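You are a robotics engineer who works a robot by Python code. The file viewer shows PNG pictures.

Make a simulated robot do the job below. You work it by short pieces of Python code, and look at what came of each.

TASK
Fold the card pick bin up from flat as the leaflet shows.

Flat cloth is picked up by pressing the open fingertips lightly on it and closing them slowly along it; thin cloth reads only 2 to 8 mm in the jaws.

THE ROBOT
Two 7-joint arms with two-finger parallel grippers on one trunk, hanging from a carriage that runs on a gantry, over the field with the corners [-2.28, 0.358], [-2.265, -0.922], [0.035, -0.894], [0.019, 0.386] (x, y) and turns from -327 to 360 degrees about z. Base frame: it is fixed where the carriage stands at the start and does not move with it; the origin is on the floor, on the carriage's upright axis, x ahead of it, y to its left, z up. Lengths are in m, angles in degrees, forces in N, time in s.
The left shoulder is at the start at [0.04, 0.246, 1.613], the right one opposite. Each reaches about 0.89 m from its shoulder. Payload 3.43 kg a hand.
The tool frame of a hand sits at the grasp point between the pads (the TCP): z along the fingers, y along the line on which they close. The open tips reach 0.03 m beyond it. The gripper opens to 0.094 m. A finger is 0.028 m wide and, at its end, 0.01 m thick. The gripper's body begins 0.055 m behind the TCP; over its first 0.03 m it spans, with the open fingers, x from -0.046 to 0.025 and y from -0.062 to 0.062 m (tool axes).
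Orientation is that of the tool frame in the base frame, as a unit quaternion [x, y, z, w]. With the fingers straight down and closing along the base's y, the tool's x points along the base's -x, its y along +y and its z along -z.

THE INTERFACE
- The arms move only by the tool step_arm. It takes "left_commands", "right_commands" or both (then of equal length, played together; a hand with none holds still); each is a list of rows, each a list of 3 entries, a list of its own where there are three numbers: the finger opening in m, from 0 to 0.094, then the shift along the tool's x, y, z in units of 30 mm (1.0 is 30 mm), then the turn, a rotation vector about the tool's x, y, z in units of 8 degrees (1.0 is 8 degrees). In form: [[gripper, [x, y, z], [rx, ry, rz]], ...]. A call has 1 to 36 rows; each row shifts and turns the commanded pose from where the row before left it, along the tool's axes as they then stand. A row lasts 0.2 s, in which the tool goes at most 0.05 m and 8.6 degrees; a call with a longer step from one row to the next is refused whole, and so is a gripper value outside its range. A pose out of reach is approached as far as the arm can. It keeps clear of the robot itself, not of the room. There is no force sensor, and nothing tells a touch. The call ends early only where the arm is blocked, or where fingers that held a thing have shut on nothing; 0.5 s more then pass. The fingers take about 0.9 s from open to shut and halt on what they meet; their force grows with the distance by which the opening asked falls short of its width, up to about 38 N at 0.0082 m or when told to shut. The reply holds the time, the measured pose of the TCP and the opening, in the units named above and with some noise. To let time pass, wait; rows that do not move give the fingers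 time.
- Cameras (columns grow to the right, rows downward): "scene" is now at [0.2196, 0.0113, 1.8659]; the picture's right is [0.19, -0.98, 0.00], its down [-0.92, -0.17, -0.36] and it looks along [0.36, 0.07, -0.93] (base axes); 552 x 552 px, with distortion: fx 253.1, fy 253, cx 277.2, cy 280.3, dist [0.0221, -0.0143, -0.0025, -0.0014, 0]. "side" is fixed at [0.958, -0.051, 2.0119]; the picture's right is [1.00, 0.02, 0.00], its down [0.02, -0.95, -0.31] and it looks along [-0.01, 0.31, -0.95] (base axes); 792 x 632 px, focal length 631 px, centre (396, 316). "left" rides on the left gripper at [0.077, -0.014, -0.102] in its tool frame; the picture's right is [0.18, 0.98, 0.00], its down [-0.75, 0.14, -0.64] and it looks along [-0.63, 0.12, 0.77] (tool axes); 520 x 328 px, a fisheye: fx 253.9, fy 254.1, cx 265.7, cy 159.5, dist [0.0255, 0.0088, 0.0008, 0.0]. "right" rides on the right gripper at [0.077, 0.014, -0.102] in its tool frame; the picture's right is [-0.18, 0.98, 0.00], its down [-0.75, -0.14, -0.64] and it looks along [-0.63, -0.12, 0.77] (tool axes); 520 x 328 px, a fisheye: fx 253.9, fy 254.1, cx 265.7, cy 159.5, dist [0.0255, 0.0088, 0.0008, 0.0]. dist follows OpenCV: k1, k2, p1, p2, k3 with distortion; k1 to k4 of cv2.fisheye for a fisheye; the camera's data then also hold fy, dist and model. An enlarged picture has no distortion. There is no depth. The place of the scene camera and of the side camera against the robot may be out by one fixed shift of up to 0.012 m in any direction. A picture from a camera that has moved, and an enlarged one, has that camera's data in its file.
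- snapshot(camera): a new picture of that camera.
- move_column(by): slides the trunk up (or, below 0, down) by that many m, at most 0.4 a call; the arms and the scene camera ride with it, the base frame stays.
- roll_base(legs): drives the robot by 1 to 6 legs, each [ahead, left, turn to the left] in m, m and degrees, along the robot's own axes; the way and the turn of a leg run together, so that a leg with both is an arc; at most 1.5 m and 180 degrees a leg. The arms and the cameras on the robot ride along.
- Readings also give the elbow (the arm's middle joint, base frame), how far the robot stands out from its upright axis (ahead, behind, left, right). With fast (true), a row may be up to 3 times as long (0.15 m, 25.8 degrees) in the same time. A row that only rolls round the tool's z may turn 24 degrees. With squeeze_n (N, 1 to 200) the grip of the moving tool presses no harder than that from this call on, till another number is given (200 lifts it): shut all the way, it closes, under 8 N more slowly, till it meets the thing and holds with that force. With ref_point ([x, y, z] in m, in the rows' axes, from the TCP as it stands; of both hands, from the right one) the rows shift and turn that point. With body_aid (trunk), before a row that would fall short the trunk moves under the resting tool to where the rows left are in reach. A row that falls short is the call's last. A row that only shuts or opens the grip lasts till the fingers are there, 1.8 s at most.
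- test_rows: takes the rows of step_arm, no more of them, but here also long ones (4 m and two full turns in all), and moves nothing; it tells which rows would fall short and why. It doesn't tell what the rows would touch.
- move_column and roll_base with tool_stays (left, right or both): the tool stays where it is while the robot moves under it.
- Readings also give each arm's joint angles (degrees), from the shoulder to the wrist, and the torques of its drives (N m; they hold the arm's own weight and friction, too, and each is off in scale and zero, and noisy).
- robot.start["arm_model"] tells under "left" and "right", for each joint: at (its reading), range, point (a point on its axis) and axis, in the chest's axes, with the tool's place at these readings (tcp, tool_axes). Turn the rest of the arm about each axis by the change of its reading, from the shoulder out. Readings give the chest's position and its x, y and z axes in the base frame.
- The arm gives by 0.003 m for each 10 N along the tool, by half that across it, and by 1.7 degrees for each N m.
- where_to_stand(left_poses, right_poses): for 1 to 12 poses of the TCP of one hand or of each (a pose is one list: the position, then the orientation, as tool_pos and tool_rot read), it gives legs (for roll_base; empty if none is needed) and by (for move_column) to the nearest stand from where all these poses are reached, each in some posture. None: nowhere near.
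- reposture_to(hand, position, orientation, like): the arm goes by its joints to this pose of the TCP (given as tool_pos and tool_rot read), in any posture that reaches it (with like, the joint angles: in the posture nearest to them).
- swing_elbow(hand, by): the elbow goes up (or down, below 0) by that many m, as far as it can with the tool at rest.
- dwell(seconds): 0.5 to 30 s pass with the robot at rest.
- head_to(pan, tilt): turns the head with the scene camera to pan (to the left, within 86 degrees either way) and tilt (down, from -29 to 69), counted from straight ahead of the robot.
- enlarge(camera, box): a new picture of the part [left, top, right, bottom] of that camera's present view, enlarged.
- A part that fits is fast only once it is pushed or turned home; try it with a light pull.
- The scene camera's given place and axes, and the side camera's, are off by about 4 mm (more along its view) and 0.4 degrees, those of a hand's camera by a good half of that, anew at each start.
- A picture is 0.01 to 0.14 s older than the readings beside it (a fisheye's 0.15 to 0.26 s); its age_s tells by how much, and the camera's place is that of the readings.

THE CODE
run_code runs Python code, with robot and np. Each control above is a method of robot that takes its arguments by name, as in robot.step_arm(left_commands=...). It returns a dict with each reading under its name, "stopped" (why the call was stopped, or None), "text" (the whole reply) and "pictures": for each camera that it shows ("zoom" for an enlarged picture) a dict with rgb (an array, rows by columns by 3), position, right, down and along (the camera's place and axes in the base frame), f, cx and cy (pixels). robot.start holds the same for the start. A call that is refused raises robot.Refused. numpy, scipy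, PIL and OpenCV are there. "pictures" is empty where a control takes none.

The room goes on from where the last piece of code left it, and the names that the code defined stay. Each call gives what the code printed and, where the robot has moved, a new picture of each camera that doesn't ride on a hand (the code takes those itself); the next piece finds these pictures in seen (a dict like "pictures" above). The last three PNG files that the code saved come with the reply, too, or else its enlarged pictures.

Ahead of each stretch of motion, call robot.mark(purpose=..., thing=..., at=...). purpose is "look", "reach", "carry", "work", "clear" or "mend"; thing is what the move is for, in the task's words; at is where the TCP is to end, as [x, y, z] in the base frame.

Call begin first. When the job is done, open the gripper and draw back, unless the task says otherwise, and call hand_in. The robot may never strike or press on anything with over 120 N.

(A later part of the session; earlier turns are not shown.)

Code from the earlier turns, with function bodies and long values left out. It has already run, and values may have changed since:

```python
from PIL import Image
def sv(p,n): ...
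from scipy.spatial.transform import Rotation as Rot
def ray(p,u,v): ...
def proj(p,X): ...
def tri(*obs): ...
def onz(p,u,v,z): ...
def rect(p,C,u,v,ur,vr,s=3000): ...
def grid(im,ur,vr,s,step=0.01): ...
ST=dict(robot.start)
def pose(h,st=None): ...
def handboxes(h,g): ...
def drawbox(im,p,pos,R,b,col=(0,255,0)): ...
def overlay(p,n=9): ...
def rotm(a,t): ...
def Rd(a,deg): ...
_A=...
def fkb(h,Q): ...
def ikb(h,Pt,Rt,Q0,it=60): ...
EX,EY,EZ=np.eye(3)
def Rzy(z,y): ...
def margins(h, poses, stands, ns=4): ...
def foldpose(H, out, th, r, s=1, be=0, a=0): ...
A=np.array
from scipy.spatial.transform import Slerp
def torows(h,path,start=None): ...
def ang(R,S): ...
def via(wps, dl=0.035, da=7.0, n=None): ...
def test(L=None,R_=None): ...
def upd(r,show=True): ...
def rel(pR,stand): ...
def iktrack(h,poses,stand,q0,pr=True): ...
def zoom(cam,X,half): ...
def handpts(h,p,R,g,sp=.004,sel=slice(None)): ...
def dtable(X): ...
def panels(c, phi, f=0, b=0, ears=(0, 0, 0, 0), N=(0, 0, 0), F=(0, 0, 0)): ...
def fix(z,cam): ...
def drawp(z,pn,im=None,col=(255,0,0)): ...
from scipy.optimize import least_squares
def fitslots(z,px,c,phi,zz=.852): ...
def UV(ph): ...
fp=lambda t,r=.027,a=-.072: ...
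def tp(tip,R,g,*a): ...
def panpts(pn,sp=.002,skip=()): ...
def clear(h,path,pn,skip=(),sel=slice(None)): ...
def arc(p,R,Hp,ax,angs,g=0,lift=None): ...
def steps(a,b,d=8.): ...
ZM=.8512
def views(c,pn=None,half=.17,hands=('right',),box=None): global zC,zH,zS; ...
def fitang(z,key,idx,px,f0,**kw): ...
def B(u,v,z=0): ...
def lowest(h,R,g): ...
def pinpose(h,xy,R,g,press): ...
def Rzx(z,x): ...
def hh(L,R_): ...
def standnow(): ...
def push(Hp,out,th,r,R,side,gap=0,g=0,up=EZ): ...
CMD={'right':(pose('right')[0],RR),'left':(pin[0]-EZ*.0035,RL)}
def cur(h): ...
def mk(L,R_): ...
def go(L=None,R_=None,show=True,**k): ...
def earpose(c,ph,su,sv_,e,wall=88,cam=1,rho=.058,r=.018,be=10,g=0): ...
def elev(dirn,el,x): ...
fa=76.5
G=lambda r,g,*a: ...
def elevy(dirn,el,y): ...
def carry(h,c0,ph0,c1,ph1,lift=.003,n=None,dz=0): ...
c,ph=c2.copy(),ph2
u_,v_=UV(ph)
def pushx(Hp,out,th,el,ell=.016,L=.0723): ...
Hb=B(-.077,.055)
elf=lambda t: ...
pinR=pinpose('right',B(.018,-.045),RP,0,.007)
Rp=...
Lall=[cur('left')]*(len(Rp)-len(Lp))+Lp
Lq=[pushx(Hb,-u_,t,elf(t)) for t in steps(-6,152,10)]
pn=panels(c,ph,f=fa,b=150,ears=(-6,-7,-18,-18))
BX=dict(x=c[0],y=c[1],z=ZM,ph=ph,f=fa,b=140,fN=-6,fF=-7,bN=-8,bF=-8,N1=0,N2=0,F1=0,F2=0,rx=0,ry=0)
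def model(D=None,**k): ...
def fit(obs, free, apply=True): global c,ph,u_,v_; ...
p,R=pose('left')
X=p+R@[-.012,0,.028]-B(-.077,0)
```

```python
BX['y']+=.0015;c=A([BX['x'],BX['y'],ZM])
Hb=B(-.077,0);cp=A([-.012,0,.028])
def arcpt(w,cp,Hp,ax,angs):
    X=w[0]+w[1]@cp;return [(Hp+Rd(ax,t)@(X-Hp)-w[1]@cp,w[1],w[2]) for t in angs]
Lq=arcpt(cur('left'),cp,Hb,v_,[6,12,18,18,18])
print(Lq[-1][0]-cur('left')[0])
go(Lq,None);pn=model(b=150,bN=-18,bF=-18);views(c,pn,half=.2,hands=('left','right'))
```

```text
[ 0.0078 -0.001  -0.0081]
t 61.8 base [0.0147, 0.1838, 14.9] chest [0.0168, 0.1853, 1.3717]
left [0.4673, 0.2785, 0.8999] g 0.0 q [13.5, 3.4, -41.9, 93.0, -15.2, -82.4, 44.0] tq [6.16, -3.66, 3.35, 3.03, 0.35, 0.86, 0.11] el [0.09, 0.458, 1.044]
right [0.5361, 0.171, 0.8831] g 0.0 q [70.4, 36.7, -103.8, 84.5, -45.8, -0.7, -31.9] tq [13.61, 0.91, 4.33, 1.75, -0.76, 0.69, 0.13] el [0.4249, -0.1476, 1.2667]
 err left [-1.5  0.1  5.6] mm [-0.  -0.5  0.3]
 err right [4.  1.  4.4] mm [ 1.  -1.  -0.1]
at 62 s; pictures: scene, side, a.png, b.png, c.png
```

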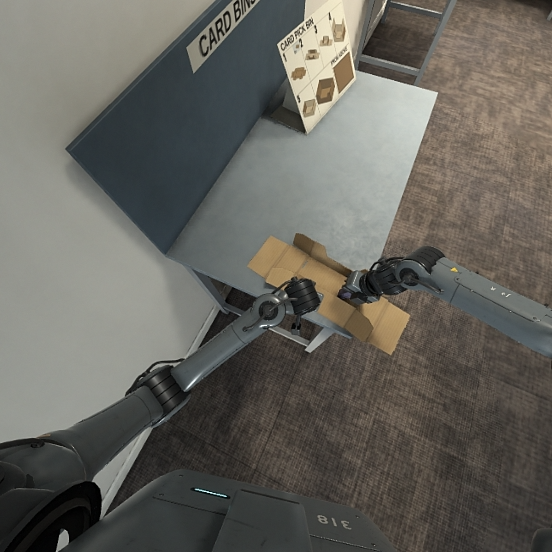

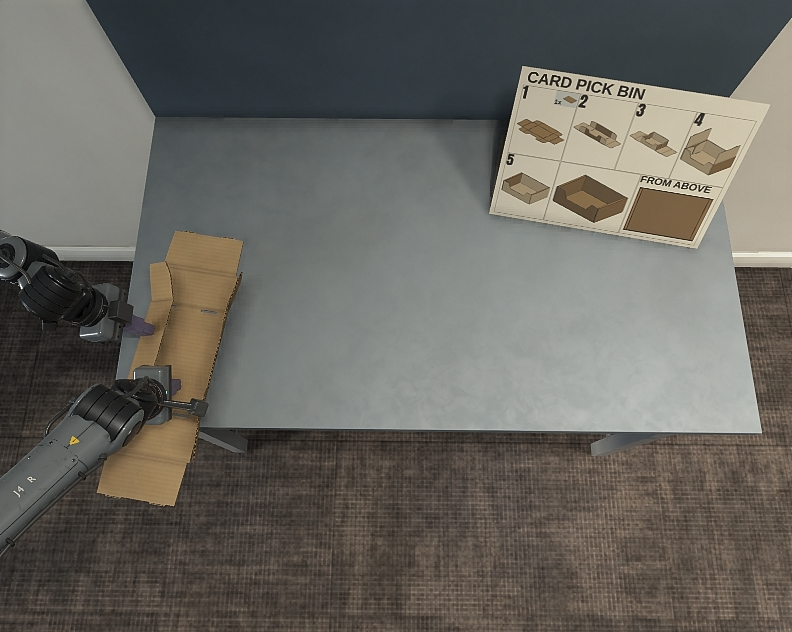

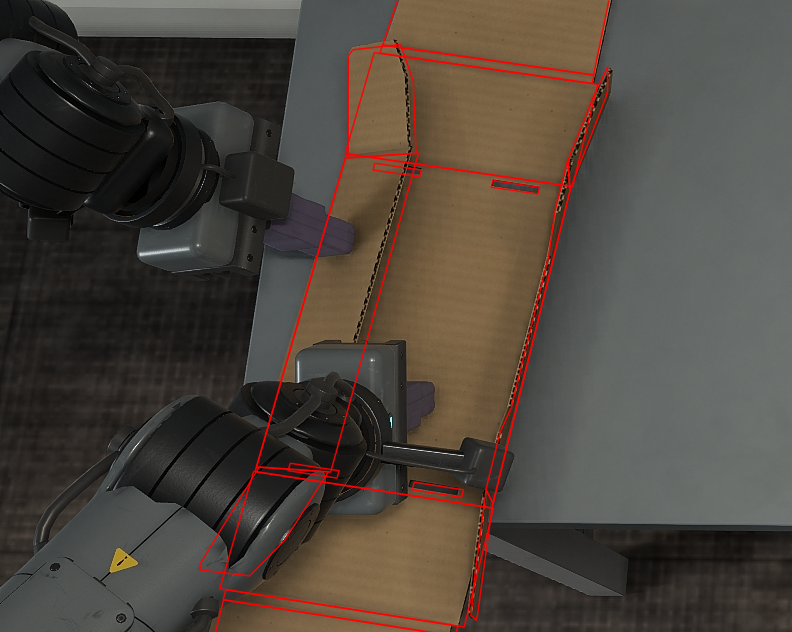

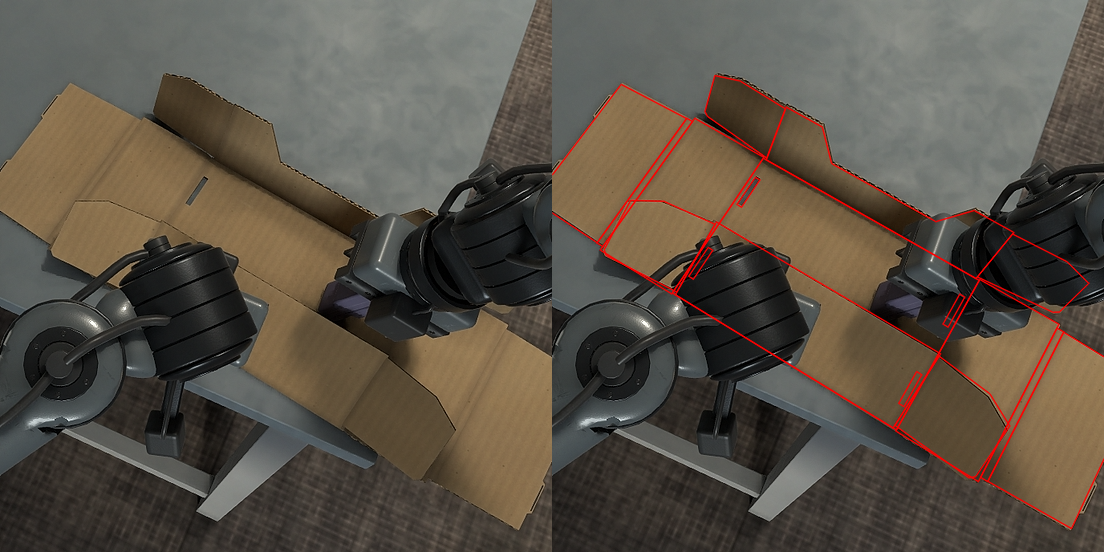

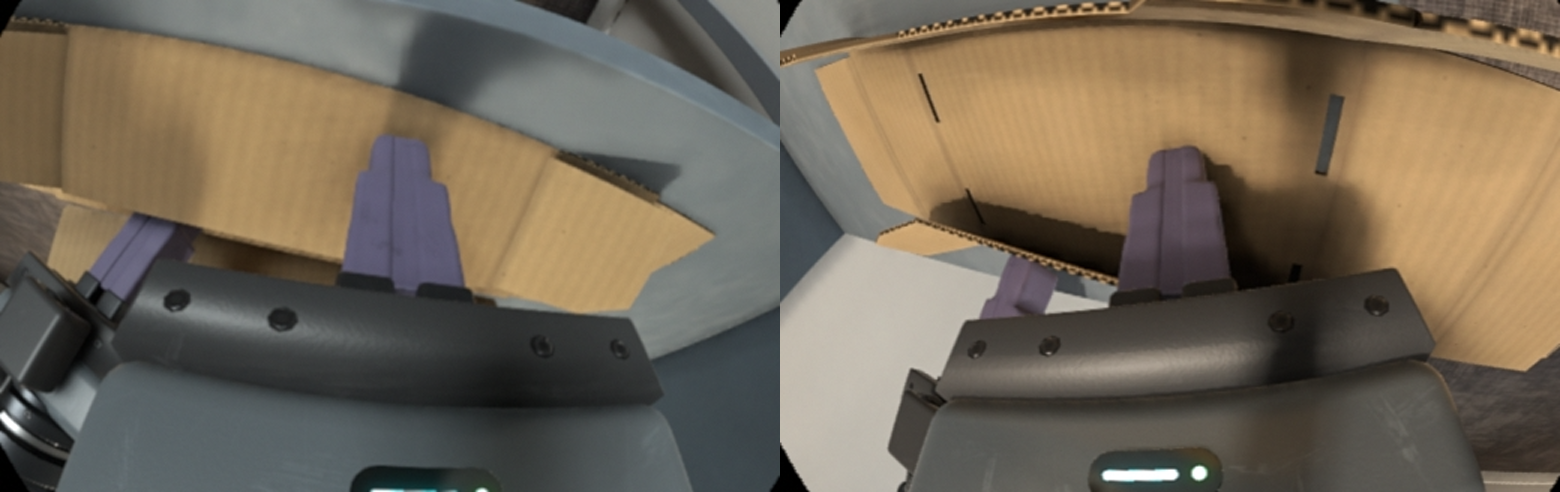

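```python
BX.update(b=75,bN=-8,bF=-8);pn=model()
Lq=arcpt(cur('left'),cp,Hb,v_,steps(0,-92,14))
eL=lambda e,r=.018,g=0,w=78:earpose(c,ph,-1,1,e,w,-1,r=r,g=g)
eR=lambda e,r=.018,g=0,w=78:earpose(c,ph,-1,-1,e,w,1,r=r,g=g)
p,R,_=Lq[-1];tL=eL(-8,.085,.03,75);print(ang(R,tL[1]))
mid=Slerp([0,1],Rot.from_matrix([R,tL[1]]))
Lp=Lq+via([Lq[-1],tp(B(-.125,.075,.085),mid(.3).as_matrix(),0),tL],da=8.3)
p,R,_=cur('right');tR=eR(-8,.085,.03,75);mid=Slerp([0,1],Rot.from_matrix([R,tR[1]]));print(ang(R,tR[1]))
Rp=[cur('right')]*len(Lq)+via([cur('right'),(p+EZ*.02,R,0,.02),tp(B(-.01,-.10,.075),mid(.4).as_matrix(),0),tR],da=8.3)
clear('left',Lp[len(Lq)-1:],pn);clear('right',Rp[len(Lq)-1:],pn);hh(Lp,Rp)
n=max(len(Lp),len(Rp));pad=lambda P,n:P+[P[-1]]*(n-len(P))
test(pad(Lp,n)+[eL(e) for e in(-8,40,90,140,72)],pad(Rp,n)+[eR(e) for e in(-8,40,90,140,72)])
hh([eL(e) for e in(-8,40,90,110,120,130,140,72)],[eR(e) for e in(-8,40,90,110,120,130,140,72)])
```

```text
90.26080049172441
109.93552655589033
left 9b/21 7b/47 11b/70 23b/83 24b/84 25b/83 24b/83 23b/81 19b/80 18bF/78 17bF/75 21bF/73
right 0base/-4 13base/15 27base/29 41base/43 53base/55 -/65 -/71 -/73 57b/74 49bN/74 40bN/75 29bN/75 17bN/74 8bN/75 10bN/77 21bN/82
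hand-hand [53, 60, 67, 75, 82, 89, 95, 101, 111, 121, 133, 138, 145, 136, 125, 119, 121, 128, 129, 131, 128, 126]
rows [27, 27] every row is in reach
hand-hand [126, 102, 109, 69, 55, 46, 41, 104]
at 63 s; pictures: scene, side
```

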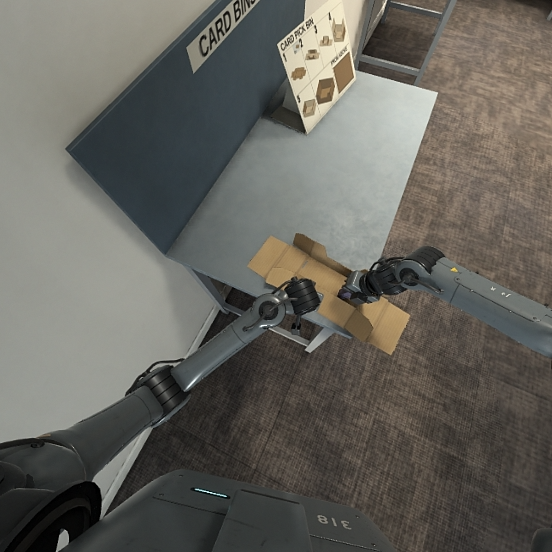

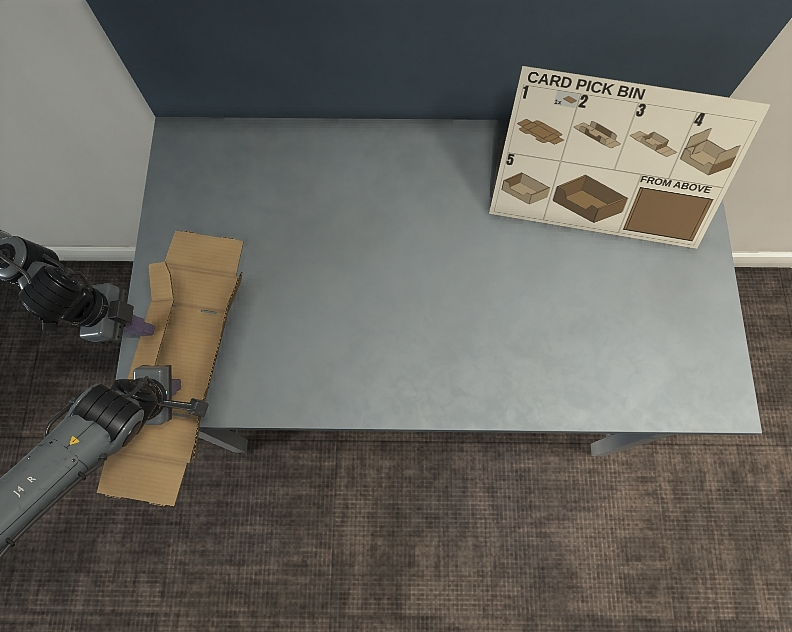

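```python
p,R,_=Lq[-1];mid=Slerp([0,1],Rot.from_matrix([R,tL[1]]))
Lq[-1]=(p-u_*.005,R,0)
Lp=Lq+via([Lq[-1],tp(B(-.13,.075,.08),mid(.3).as_matrix(),0),tL],da=8.3)
p,R,_=cur('right');mid=Slerp([0,1],Rot.from_matrix([R,tR[1]]))
Rp=[cur('right')]*len(Lq)+via([cur('right'),(p+EZ*.02,R,0,.02),tp(B(-.01,-.10,.088),mid(.4).as_matrix(),0),tR],da=8.3)
clear('left',Lp[len(Lq)-1:],pn);clear('right',Rp[len(Lq)-1:],pn)
robot.mark(purpose="reach",thing="ears of the back wall",at=tL[0].tolist())
go(Lp,Rp)
def hviews(pn,box=[150,20,380,250],hands=('left','right')):
    global zH
    rows=[]
    for h in hands:
        zH[h]=robot.enlarge(camera=h,box=box)['pictures']['zoom'];rows.append(drawp(zH[h],pn))
    Image.fromarray(np.hstack(rows)).save('c.png')
views(c,pn,half=.2,hands=());hviews(pn)
```

```text
left 14b/23 13b/47 13b/67 22b/79 23b/80 24b/80 23b/79 22bF/78 19b/77 16bF/75 16bF/74 21bF/73
right 0base/-4 13base/15 29base/31 46base/48 -/64 -/76 -/84 -/86 -/85 52bN/85 42bN/84 32bN/83 21bN/81 12bN/79 13bN/80 21bN/82
t 68.4 base [0.0147, 0.1838, 14.9] chest [0.0165, 0.1849, 1.3694]
left [0.4387, 0.4012, 0.9573] g 0.0296 q [11.9, 11.7, -38.4, 107.3, 19.3, -99.6, 96.7] tq [7.46, -4.31, 3.76, 9.69, 0.01, 0.28, 0.08] el [0.0686, 0.5067, 1.0487]
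right [0.3978, 0.0871, 0.9592] g 0.0297 q [85.4, 28.7, -117.5, 122.4, -82.0, -27.0, 128.3] tq [17.0, 0.43, 7.11, 1.25, -0.49, -0.09, 0.08] el [0.4538, -0.0969, 1.3284]
 err left [ 0.1  0.6 -2.6] mm [ 0.1 -0.3  0.1]
 err right [-0.1 -1.5 -0.7] mm [ 0.6 -0.3  0.2]
at 68 s; pictures: scene, side, a.png, b.png, c.png
```

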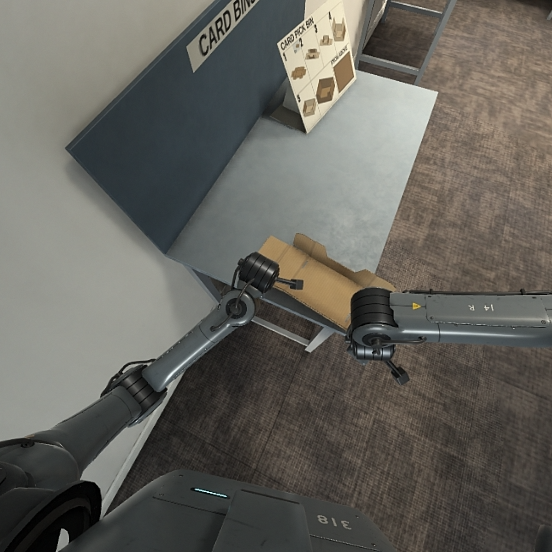

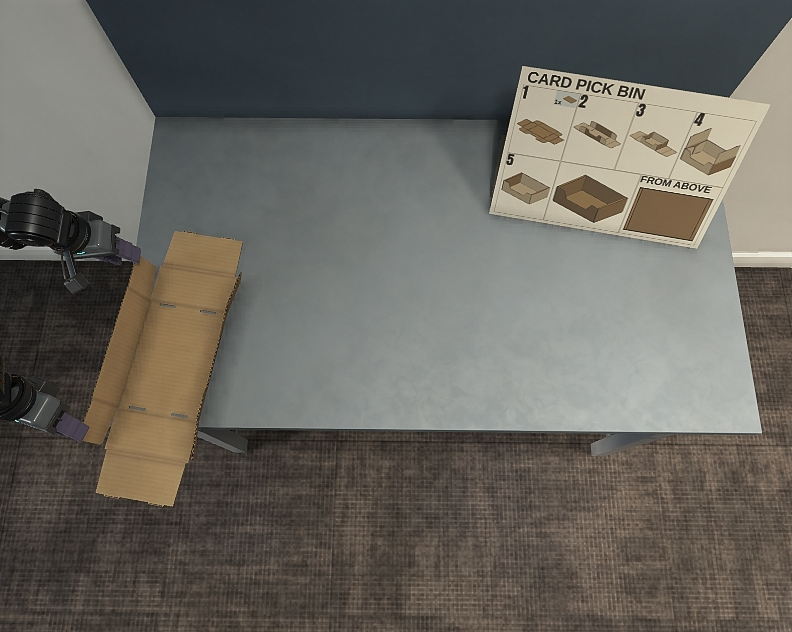

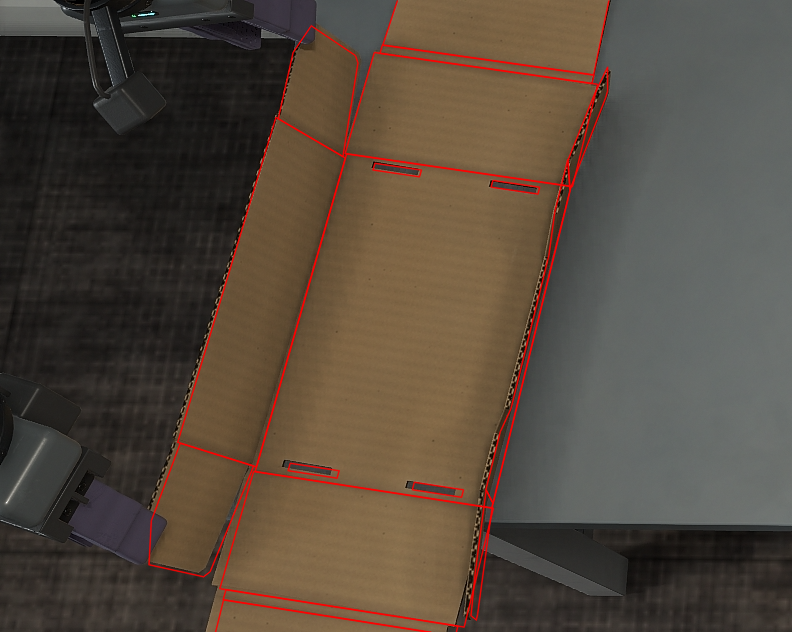

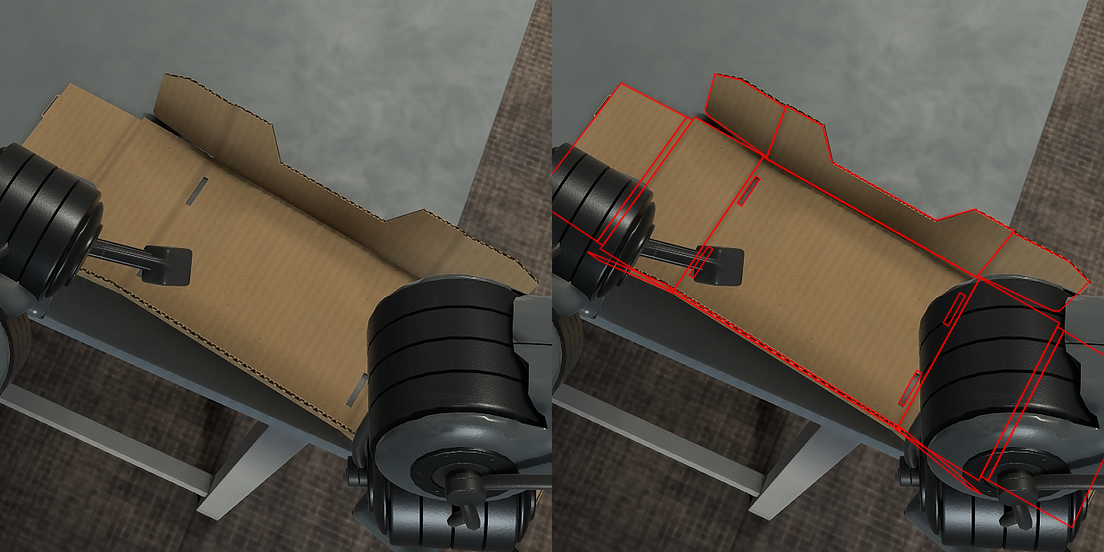

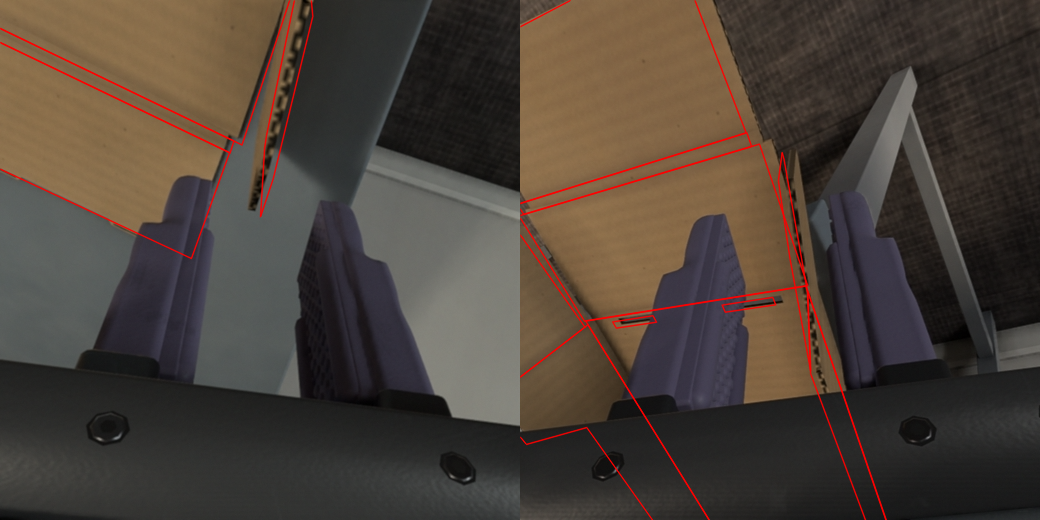

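```python
fit([(zS,'slot11',None,(513.5,186)),(zS,'slot-11',None,(395.5,168.5)),(zS,'slot-1-1',None,(307.5,467)),(zS,'slot1-1',None,(431,488)),(zS,'b',(1,2),(222,297)),(zS,'b',(1,2),(260,165)),(zS,'b',(1,2),(185,412)),(zS,'f',(3,4),(528,332)),(zS,'bN',3,(148,564)),(zH['left'],'bF',3,(254,208)),(zH['right'],'bN',(1,2),(816,350)),(zS,'fF',3,(609,70)),(zS,'fN',3,(468,613))],['x','y','ph','b','f','bN','bF','fN','fF'])
CMD['left']=(CMD['left'][0]-EZ*.002,CMD['left'][1])
CMD['right']=(CMD['right'][0]+A([0,-.0007,0]),Rd(EX,.55)@CMD['right'][1])
wb=BX['b'];pn=model()
eL=lambda e,r=.018,g=0:earpose(c,ph,-1,1,e,wb,-1,r=r,g=g,rho=.057-(r-.018)*.1)
eR=lambda e,r=.018,g=0:earpose(c,ph,-1,-1,e,wb,1,r=r,g=g,rho=.057-(r-.018)*.1)
Lp=via([cur('left'),eL(BX['bF'],g=.022)],dl=.018);Rp=via([cur('right'),eR(BX['bN'],g=.022)],dl=.018)
Lp+=[eL(BX['bF'])];Rp+=[eR(BX['bN'])]
clear('left',Lp,pn);clear('right',Rp,pn)
test(Lp+[eL(e) for e in(20,50,80,110,140,72)],Rp+[eR(e) for e in(20,50,80,110,140,72)])
clear('left',[eL(142)],model(bF=142,bN=142),skip=('bF',));clear('right',[eR(142)],model(bF=142,bN=142),skip=('bN',))
```

```text
{'x': 0.5245, 'y': 0.2257, 'ph': -3.1443, 'b': 99.6353, 'f': 69.4275, 'bN': -78.1323, 'bF': -8.9416, 'fN': 6.0422, 'fF': -17.7796} res mm [-13.9   0.3 -15.9   6.6   2.9  10.6   5.1   2.7 -21.5 -16.8 -27.5   0.2 -30.7 -55.8   1.7  -4.6  37.5  -0.2   0.3   0.3  -1.4]
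left 3bF/58 2bF/46 4bF/31 11bF/14 3bF/16
right 7bN/77 2bN/72 0bN/66 0bN/60 0bN/54 0bN/49 0bN/43 1bN/39 5bN/35 11bN/31 3bN/32
rows [17, 17] every row is in reach
left 6b/10
right 6b/10
at 68 s; pictures: scene, side
```

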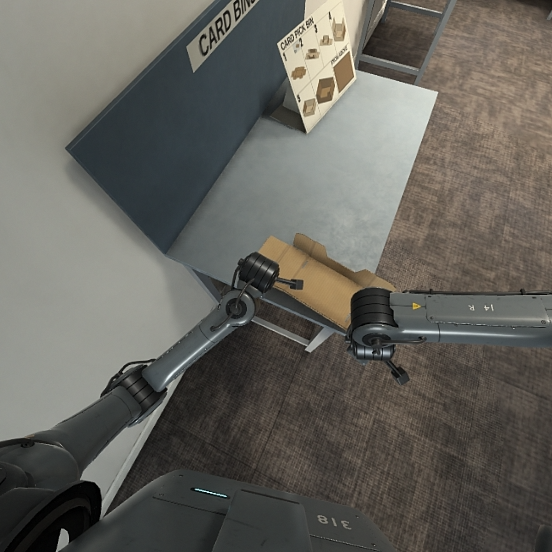

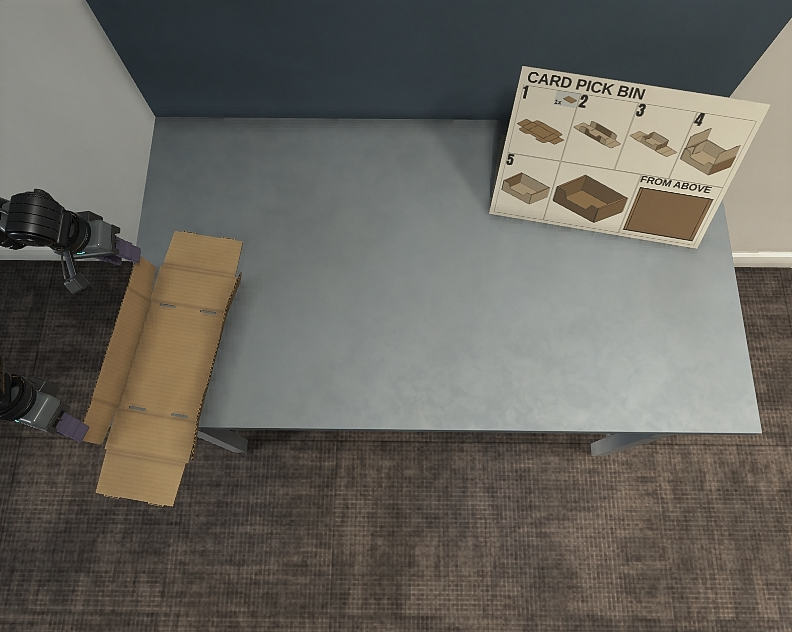

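```python
BX.update(x=.53,y=.23,ph=-7.5,b=75,f=76.5,bN=-8,bF=-8,fN=-6,fF=-7)
fit([(zS,'slot11',None,(513.5,186)),(zS,'slot-11',None,(395.5,168.5)),(zS,'slot-1-1',None,(307.5,467)),(zS,'slot1-1',None,(431,488)),(zS,'b',(1,2),(222,297)),(zS,'b',(1,2),(260,165)),(zS,'b',(1,2),(185,412)),(zS,'f',(3,4),(528,332)),(zS,'bN',3,(148,564)),(zH['left'],'bF',3,(254,208)),(zH['right'],'bN',(1,2),(816-520,350)),(zS,'fF',3,(609,70)),(zS,'fN',3,(468,613))],['x','y','ph','b','f','bN','bF','fN','fF'])
wb=BX['b'];pn=model()
Lp=via([cur('left'),eL(BX['bF'],g=.022)],dl=.018);Rp=via([cur('right'),eR(BX['bN'],g=.022)],dl=.018)
Lp+=[eL(BX['bF'])];Rp+=[eR(BX['bN'])]
clear('left',Lp,pn);clear('right',Rp,pn)
test(Lp+[eL(e) for e in(20,50,80,110,142,72)],Rp+[eR(e) for e in(20,50,80,110,142,72)])
```

```text
{'x': 0.5293, 'y': 0.2301, 'ph': -7.9916, 'b': 75.6732, 'f': 75.9232, 'bN': -5.7381, 'bF': -6.3047, 'fN': -7.1208, 'fF': -8.014} res mm [-0.3  0.4 -0.3 -0.2  0.6  1.1  1.   0.6  1.6 -0.2  1.   0.5 -0.1 -0.6 -0.7  3.4  2.1  0.3 -0.7 -0.1  2.1]
left 11bF/56 11bF/40 11bF/25 11bF/10 3bF/12
right 13bN/66 12bN/50 11bN/34 11bN/18 3bN/17
rows [11, 11] every row is in reach
at 68 s; pictures: scene, side
```

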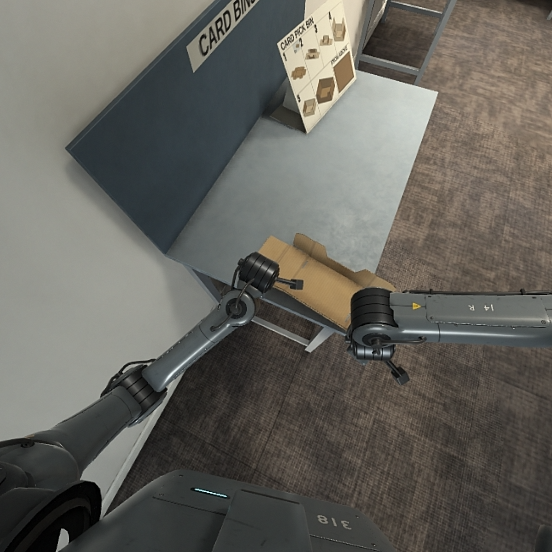

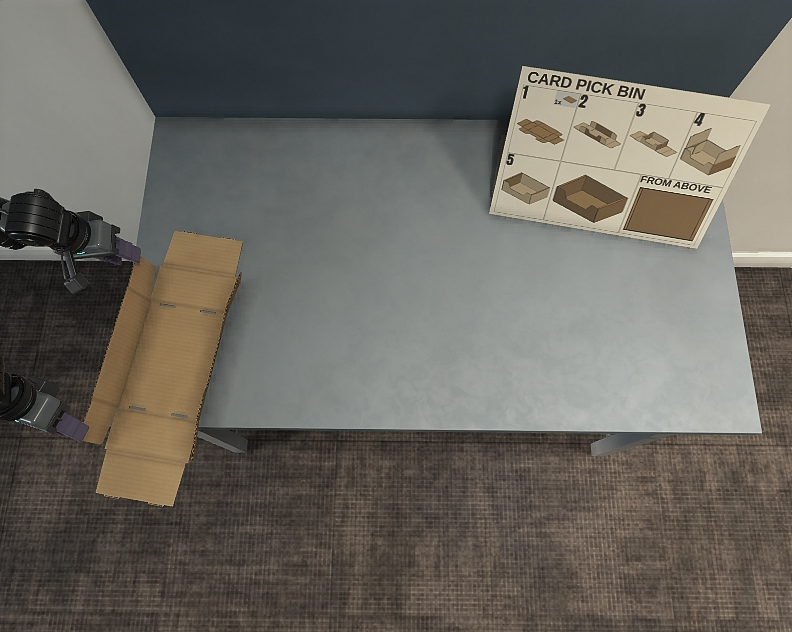

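```python
go(Lp,Rp,squeeze_n=20)
assert ST['left_gripper_width']>.003 and ST['right_gripper_width']>.003
up=lambda P,z:[(w[0]+EZ*z,w[1],w[2]) for w in P]
Lp=up([eL(e) for e in steps(-6,142,8.3)],.001);Rp=up([eR(e) for e in steps(-6,142,8.3)],.001)
robot.mark(purpose="work",thing="ears of the back wall",at=Lp[-1][0].tolist())
go(Lp,Rp);pn=model(bN=142,bF=142)
views(c,pn,half=.2,hands=());hviews(pn)
```

```text
t 70.7 base [0.0147, 0.1838, 14.9] chest [0.0165, 0.185, 1.3697]
left [0.4587, 0.3986, 0.8945] g 0.0066 q [10.7, 7.6, -36.3, 95.6, 17.6, -89.2, 93.3] tq [7.54, -4.2, 3.32, 10.66, 0.07, 0.32, 0.08] el [0.0702, 0.4808, 1.0427]
right [0.4143, 0.0866, 0.8933] g 0.0067 q [83.8, 24.2, -127.5, 111.3, -68.5, -28.2, 118.3] tq [17.68, 1.1, 6.35, 1.38, -0.51, -0.11, 0.05] el [0.4533, -0.0749, 1.3166]
 err left [ 1.   0.5 -1.4] mm [-0.1 -0.1  0. ]
 err right [-0.3 -1.5 -2.7] mm [-0.   0.2  0.2]
t 74.8 base [0.0147, 0.1837, 14.9] chest [0.0166, 0.1848, 1.3689]
left [0.4815, 0.2993, 0.9074] g 0.0066 q [19.3, 3.4, -28.7, 87.3, -63.4, -70.2, 18.3] tq [9.46, -3.82, 5.04, 8.85, 0.16, -0.32, -0.18] el [0.1247, 0.4724, 1.0587]
right [0.4625, 0.1743, 0.9068] g 0.0068 q [85.4, 23.7, -126.6, 108.8, -50.9, -37.6, -40.4] tq [18.27, 1.94, 5.84, 0.9, -0.68, -0.08, -0.11] el [0.4527, -0.0738, 1.322]
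 err left [ 0.6 -2.4  1.2] mm [ 0.2 -0.1 -0. ]
 err right [-0.5 -0.3  0.6] mm [-0.2 -0.1  0.1]
at 75 s; pictures: scene, side, a.png, b.png, c.png
```

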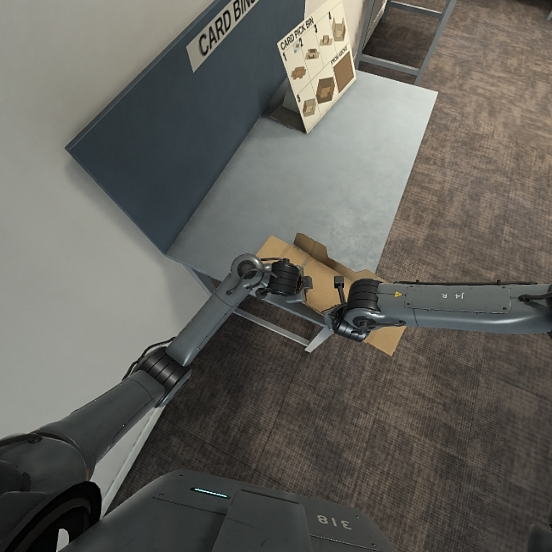

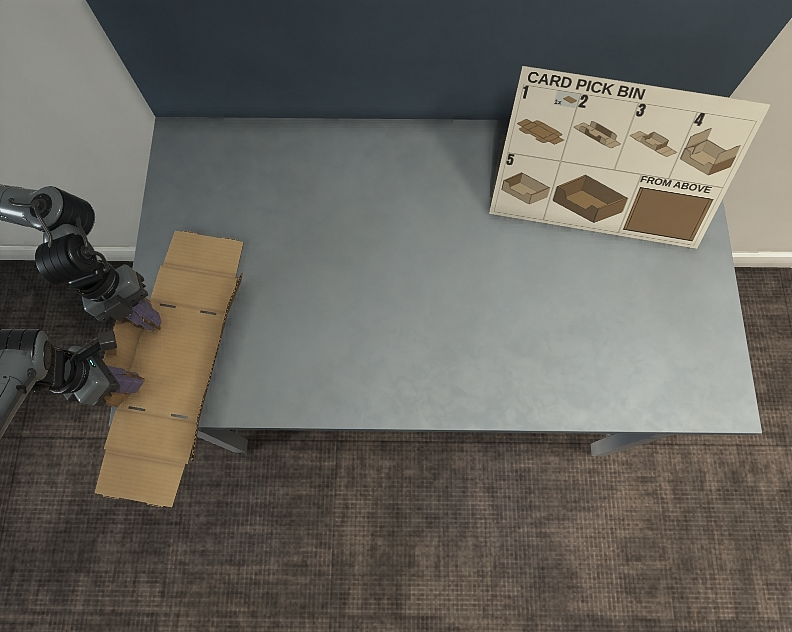

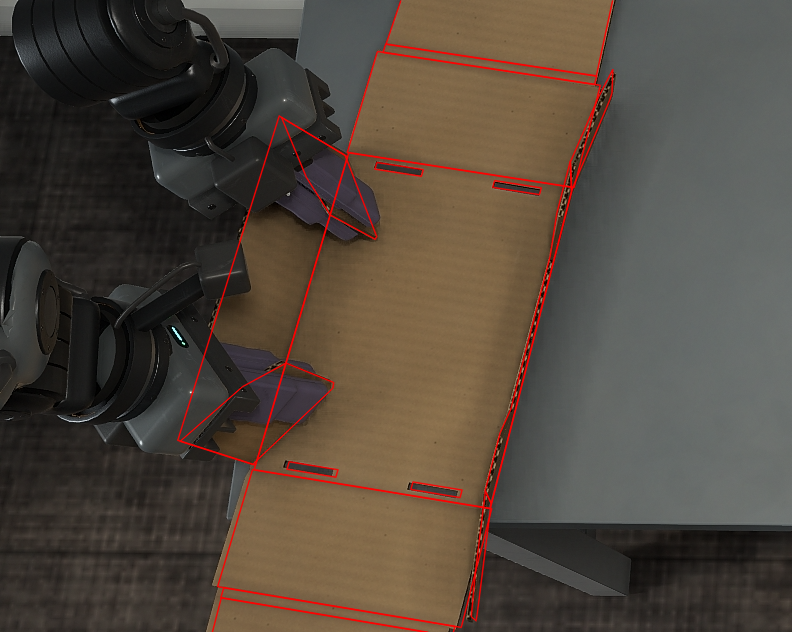

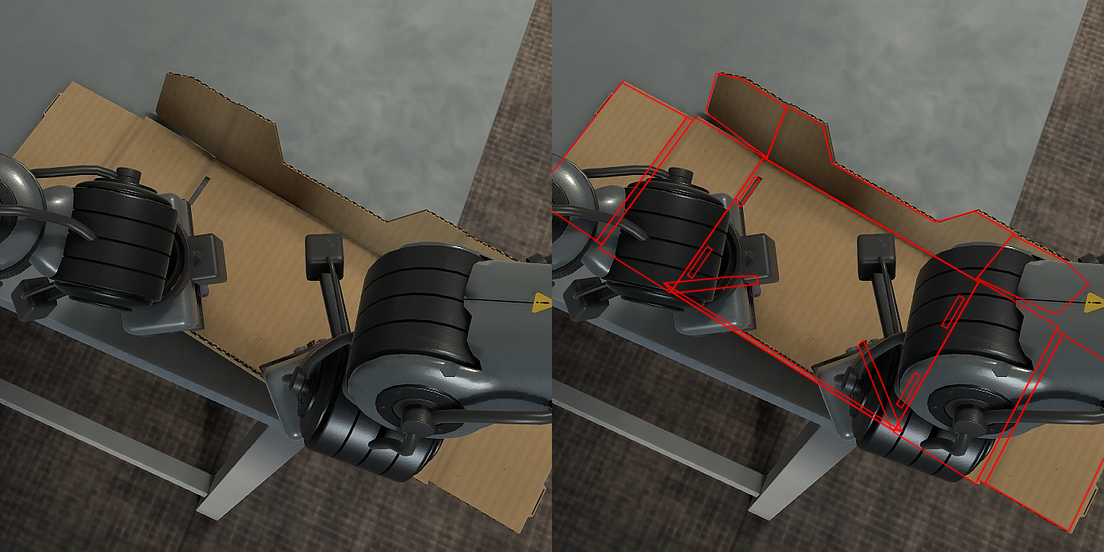

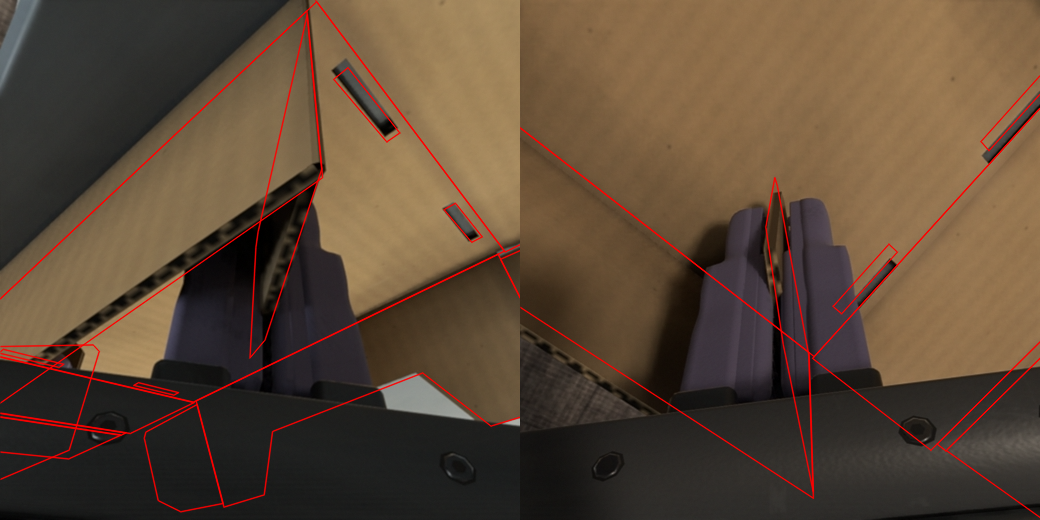

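```python
c3=A([.512,.262,ZM]);ph3=6.
def blend(i,n): s=i/n;return .6*s+.4*(3*s*s-2*s**3)
def earret(su,sv_,cam,wall,e0,e1,c0,ph0,c1,ph1,n,lift=.0025):
    return [earpose(c0+(c1-c0)*blend(i,n)+EZ*(lift if i<n else 0),ph0+(ph1-ph0)*blend(i,n),su,sv_,e0+(e1-e0)*i/n,wall[0]+(wall[1]-wall[0])*i/n,cam,rho=.057) for i in range(1,n+1)]
Lp=earret(-1,1,-1,(wb,wb),142,72,c,ph,c3,ph3,11);Rp=earret(-1,-1,1,(wb,wb),142,72,c,ph,c3,ph3,11)
fL=lambda e,w=76,r=.018,g=0,cc=c3,pp=ph3:earpose(cc,pp,1,1,e,w,1,r=r,g=g,rho=.057-(r-.018)*.1)
fR=lambda e,w=76,r=.018,g=0,cc=c3,pp=ph3:earpose(cc,pp,1,-1,e,w,-1,r=r,g=g,rho=.057-(r-.018)*.1)
c4=A([.505,.31,ZM]);ph4=22
PL=[Lp[-1],fL(-7,r=.085),fL(-7),fL(40,80),fL(90,82),fL(142,82),fL(72,76,cc=c4,pp=ph4)];PR=[Rp[-1],fR(-7,r=.085),fR(-7),fR(40,80),fR(90,82),fR(142,82),fR(72,76,cc=c4,pp=ph4)]
iktrack('left',PL,standnow(),ST['left_joint angles']);print();iktrack('right',PR,standnow(),ST['right_joint angles'])
test(Lp+PL,Rp+PR);hh(Lp+PL,Rp+PR)
```

```text
[ 10.  12. -35. 102. -14. -82.  61.] 0.0 elbow [0.06 0.51 1.04]
   [ 59. -13. -15.  22. -13. -96. -76.] 0.0 elbow [0.3  0.43 1.23]
   [ 59. -15. -17.  10.  -0. -85. -87.] 0.0024 elbow [0.3  0.42 1.23]
   [  43.  -11.  -19.   41.    2. -103.  -41.] 0.0 elbow [0.25 0.42 1.15]
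   [  39.  -14.  -17.   47.   14. -106.   -1.] 0.0 elbow [0.23 0.4  1.13]
   [ 40. -19.  -8.  42.  10. -98.  54.] 0.0 elbow [0.24 0.38 1.15]
   [  34.  -10.   -5.   56.   -2. -114.    2.] 0.0 elbow [0.21 0.43 1.11]

   [  75.   32. -112.  107.  -64.  -45.   10.] 0.0 elbow [ 0.44 -0.12  1.28]
   [  88.    2. -139.   40.  -71.   38. -140.] 0.0 elbow [0.44 0.05 1.33]
   [  80.    2. -139.   34.  -68.   35. -140.] 0.0 elbow [0.43 0.05 1.29]
   [  83.    9. -129.   51.  -70.   27.  -88.] 0.0 elbow [0.45 0.01 1.31]
   [  83.   12. -125.   58.  -65.   28.  -33.] 0.0 elbow [ 0.45 -0.    1.31]
   [  81.   12. -119.   55.  -60.   25.   19.] 0.0 elbow [ 0.45 -0.    1.3 ]
   [  83.  -14. -147.   31.  -49.   69.  -53.] 0.1457 elbow [0.4  0.13 1.3 ]
rows [18, 18] left hand would fall short: row 14 (row 14: the arm is stretched; short by 0.011 m and 0.0 degrees; another posture of the arm reaches the last pose; with body_aid the robot looks for a place from which the rows are in reach)
right hand would fall short: row 18 (row 18: joint 3 at its end (1 is at the shoulder); short by 0.01 m and 36.0 degrees; another posture of the arm reaches the last pose; with body_aid the robot looks for a place from which the rows are in reach)
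hand-hand [44, 47, 53, 60, 70, 80, 93, 107, 112, 108, 103, 103, 105, 118, 101, 109, 21, 103]
at 75 s; pictures: scene, side
```

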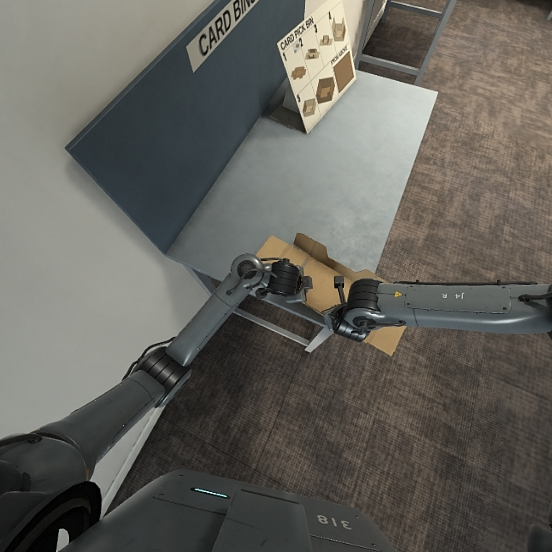

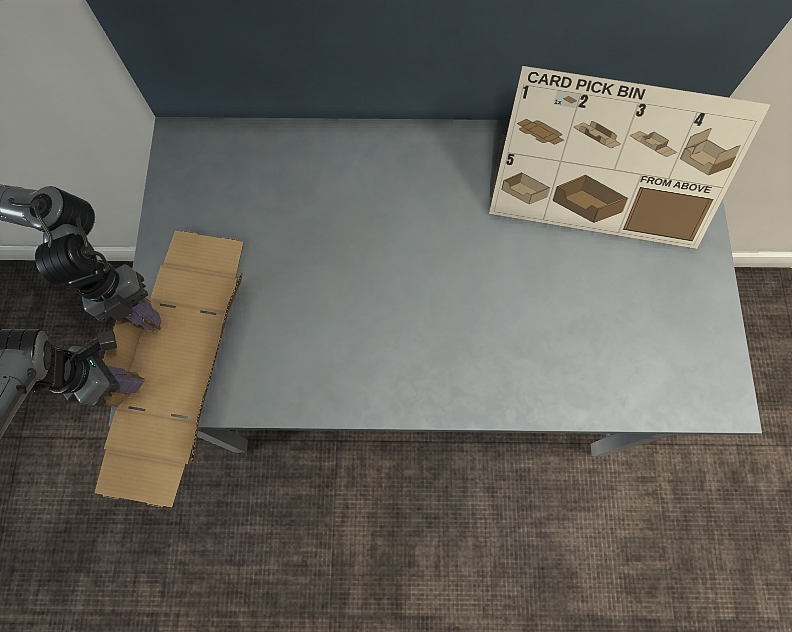

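```python
def endpose(cc,pp,sg,s,z,ep,g,ref='in',du=0):
    # (s,z) in mm: pad corner at the tip of the inner ('in') or outer ('out') finger; s inward from the end wall's crease
    u,v=UV(pp);w=-sg*v;ce,se=np.cos(np.radians(ep)),np.sin(np.radians(ep));m=w*se+EZ*ce
    R=Rzx(w*ce-EZ*se,-sg*u)
    return tp(cc+sg*.108*v+du*u+w*s/1000+EZ*z/1000+m*g/2*(-1 if ref=='in' else 1),R,g)
EP=[(-135,-20,60,.07),(-110,65,45,.07),(-55,110,35,.07),(37,112,35,.07),(60,78,70,.065),(8,25,90,.01)]
def track(h,poses,stand,q0):
    o=iktrack(h,poses,stand,q0,pr=False);Rb=Rd(EZ,stand[2]);s=[]
    for (Q,J),w in zip(o,poses):
        p,R,_,_=fkb(h,Q[None]);e=np.linalg.norm(Rb@p[0]+[stand[0],stand[1],stand[3]]-w[0])+.004*ang(Rb@R[0],w[1]);rg=_A[h]['rg'];m=np.minimum(Q-rg[:,0],rg[:,1]-Q)
        s.append('X%d'%(e*1000) if e>.002 else '%d(j%d)'%(m.min(),m.argmin()+1))
    print('  ',h,' '.join(s),'ey %.2f'%max(J[3][1] for Q,J in o))
for (c3,ph3,c4,ph4,zz) in [(A([.50,.255,ZM]),8,A([.50,.29,ZM]),22,1.37),(A([.50,.255,ZM]),8,A([.50,.29,ZM]),22,1.32),(A([.50,.25,ZM]),11,A([.495,.27,ZM]),21,1.37),(A([.495,.26,ZM]),21,A([.495,.27,ZM]),21,1.37)]:
    print(c3,ph3,c4,ph4,zz);sd=standnow()[:3]+(zz,)
    for h,sg in(('left',1),('right',-1)):
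        f=lambda e,w,r=.018,cc=c3,pp=ph3:earpose(cc,pp,1,sg,e,w,sg,r=r,rho=.054,be=4)
        track(h,[earpose(c3,ph3,-1,sg,72,wb,-sg),f(-7,80,.085),f(-7,80),f(40,86),f(90,86),f(142,86),f(72,86,cc=c4,pp=ph4)]+[endpose(c4,ph4,sg,*x) for x in EP],sd,ST[h+'_joint angles'])
```

```text
[0.5    0.255  0.8512] 8 [0.5    0.29   0.8512] 22 1.37
   left 31(j6) 9(j6) 13(j2) 13(j6) 11(j6) 6(j2) 8(j6) 6(j2) X17 X72 X67 10(j6) 11(j6) ey 0.52
   right 20(j5) 17(j5) 20(j3) 20(j5) 21(j5) 23(j5) 19(j5) 37(j5) 38(j5) 42(j5) 46(j5) 31(j5) 23(j5) ey 0.01
[0.5    0.255  0.8512] 8 [0.5    0.29   0.8512] 22 1.32
   left 23(j6) 2(j6) 10(j6) 5(j6) 3(j6) 8(j2) 0(j6) 5(j6) X62 X119 X95 3(j6) 4(j6) ey 0.50
   right 17(j5) 16(j5) 18(j5) 19(j5) 20(j5) 22(j5) 19(j5) 35(j5) 35(j5) 40(j5) 45(j5) 29(j5) 22(j5) ey 0.00
[0.5    0.25   0.8512] 11 [0.495  0.27   0.8512] 21 1.37
   left 30(j6) 8(j6) 13(j2) 12(j6) 11(j6) 6(j2) 8(j6) 5(j2) X18 X81 X73 10(j2) 11(j6) ey 0.52
   right 22(j5) 17(j3) 18(j3) 19(j5) 21(j5) 22(j5) 20(j5) 38(j5) 37(j5) 42(j5) 46(j5) 30(j5) 23(j5) ey -0.00
[0.495  0.26   0.8512] 21 [0.495  0.27   0.8512] 21 1.37
   left 25(j6) 3(j6) 11(j6) 8(j6) 8(j6) 9(j2) 8(j6) 5(j2) X18 X81 X73 10(j2) 11(j6) ey 0.54
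   right 28(j5) 11(j3) 9(j3) 18(j5) 20(j5) 21(j5) 20(j5) 38(j5) 37(j5) 42(j5) 46(j5) 30(j5) 23(j5) ey 0.05
at 75 s; pictures: none, as the robot has not moved
```

```python
c3,ph3,c4,ph4=A([.50,.25,ZM]),11,A([.497,.27,ZM]),22
iktrack('left',[endpose(c4,ph4,1,*x) for x in EP],standnow(),[40,40,-70,100,-40,-20,100])
print();iktrack('right',[endpose(c4,ph4,-1,*x) for x in EP],standnow(),[75,32,-112,107,-64,-45,10])
Lp=earret(-1,1,-1,(wb,wb),142,72,c,ph,c3,ph3,12);Rp=earret(-1,-1,1,(wb,wb),142,72,c,ph,c3,ph3,12)
PP={}
for h,sg in(('left',1),('right',-1)):
    f=lambda e,w,r=.018,cc=c3,pp=ph3:earpose(cc,pp,1,sg,e,w,sg,r=r,rho=.054,be=4)
    PP[h]=[f(-7,80,.085),f(-7,80),f(40,86),f(90,86),f(142 if sg>0 else 90,86),f(72,86,cc=c4,pp=ph4)]+[endpose(c4,ph4,sg,*x) for x in EP]
test(Lp+PP['left'],Rp+PP['right'])
```

```text
[ 46.  52. -78.  83. -47.   4. 118.] 0.0 elbow [0.09 0.72 1.21]
   [ 47.  58. -77.  91. -42.  17. 122.] 0.0 elbow [0.07 0.73 1.23]
   [ 45.  56. -74.  95. -37.  20. 126.] 0.0 elbow [0.08 0.73 1.22]
   [ 46.  45. -74.  94. -37.  11. 130.] 0.0 elbow [0.12 0.7  1.2 ]
   [ 66.  29. -87.  91. -62. -12. 152.] 0.0 elbow [0.23 0.64 1.25]
   [  73.   15. -101.   79.  -71.  -13.  160.] 0.0 elbow [0.28 0.57 1.27]

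   [  66.   39. -107.   51.  -48.   34.  -79.] 0.0 elbow [ 0.41 -0.16  1.25]
   [  71.   45. -107.   59.  -47.   47.  -76.] 0.0 elbow [ 0.41 -0.19  1.28]
   [  70.   48. -102.   68.  -43.   50.  -69.] 0.0 elbow [ 0.4  -0.21  1.28]
   [ 67.  45. -97.  78. -38.  39. -59.] 0.0 elbow [ 0.4  -0.19  1.26]
   [  80.   35. -107.   88.  -53.    7.  -44.] 0.0 elbow [ 0.44 -0.13  1.31]
   [  82.   23. -116.   82.  -61.   -3.  -37.] 0.0 elbow [ 0.45 -0.06  1.31]
rows [24, 24] every row is in reach
at 75 s; pictures: scene, side
```

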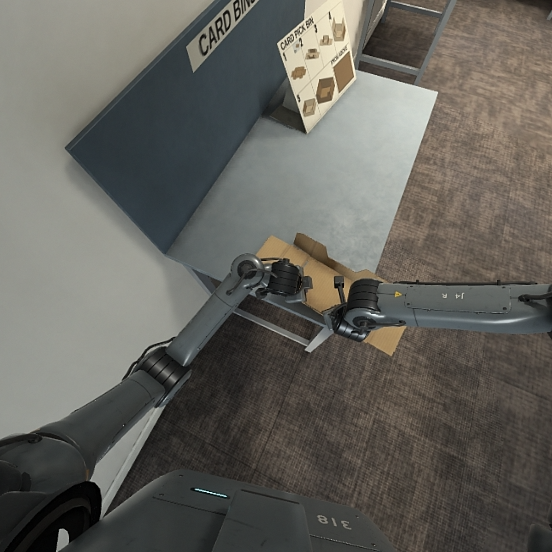

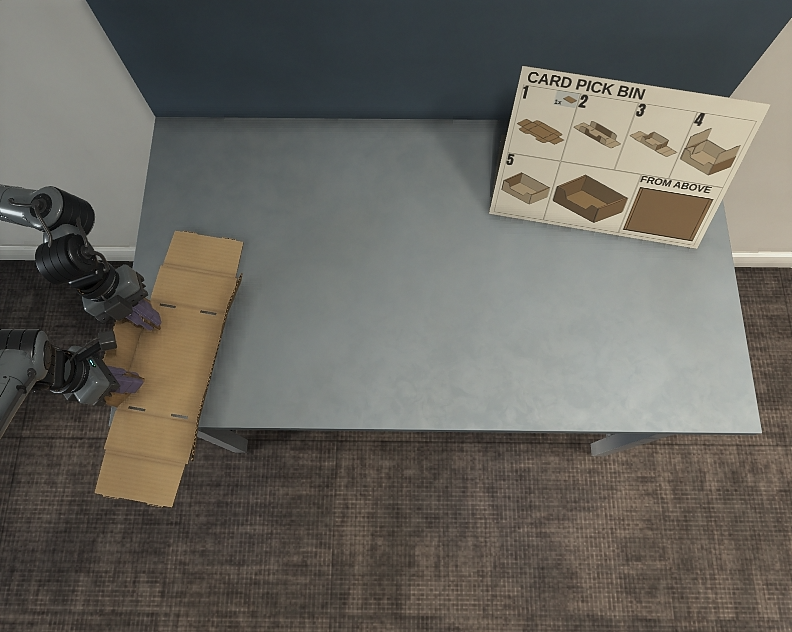

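```python
Lp2=Lp+[Lp[-1][:2]+(.026,)];Rp2=Rp+[Rp[-1][:2]+(.026,)]
print(max(ang(a[1],b[1]) for P_ in(Lp2,Rp2) for a,b in zip(P_,P_[1:])))
go(Lp2,Rp2)
BX.update(x=c3[0],y=c3[1],ph=ph3,bN=72,bF=72);c,ph=c3.copy(),ph3;u_,v_=UV(ph);pn=model()
views(c,pn,half=.2,hands=());hviews(pn)
```

```text
7.679159754280358
t 77.9 base [0.0147, 0.1838, 14.9] chest [0.0165, 0.1849, 1.3693]
left [0.4369, 0.3605, 0.9083] g 0.0265 q [10.7, 15.5, -43.1, 104.3, -8.4, -84.9, 68.0] tq [6.19, -4.25, 4.74, 10.14, 0.12, 0.32, -0.03] el [0.0565, 0.524, 1.0476]
right [0.4822, 0.1225, 0.9075] g 0.0257 q [78.7, 34.7, -117.9, 110.0, -56.7, -44.0, 2.6] tq [18.03, 0.3, 7.72, 1.63, 0.14, -0.49, 0.04] el [0.4387, -0.1329, 1.2986]
 err left [ 0.3 -0.4 -1.2] mm [-0.1 -0.2 -0. ]
 err right [-0.6 -0.9 -2. ] mm [ 0.  -0.2  0. ]
at 78 s; pictures: scene, side, a.png, b.png, c.png
```

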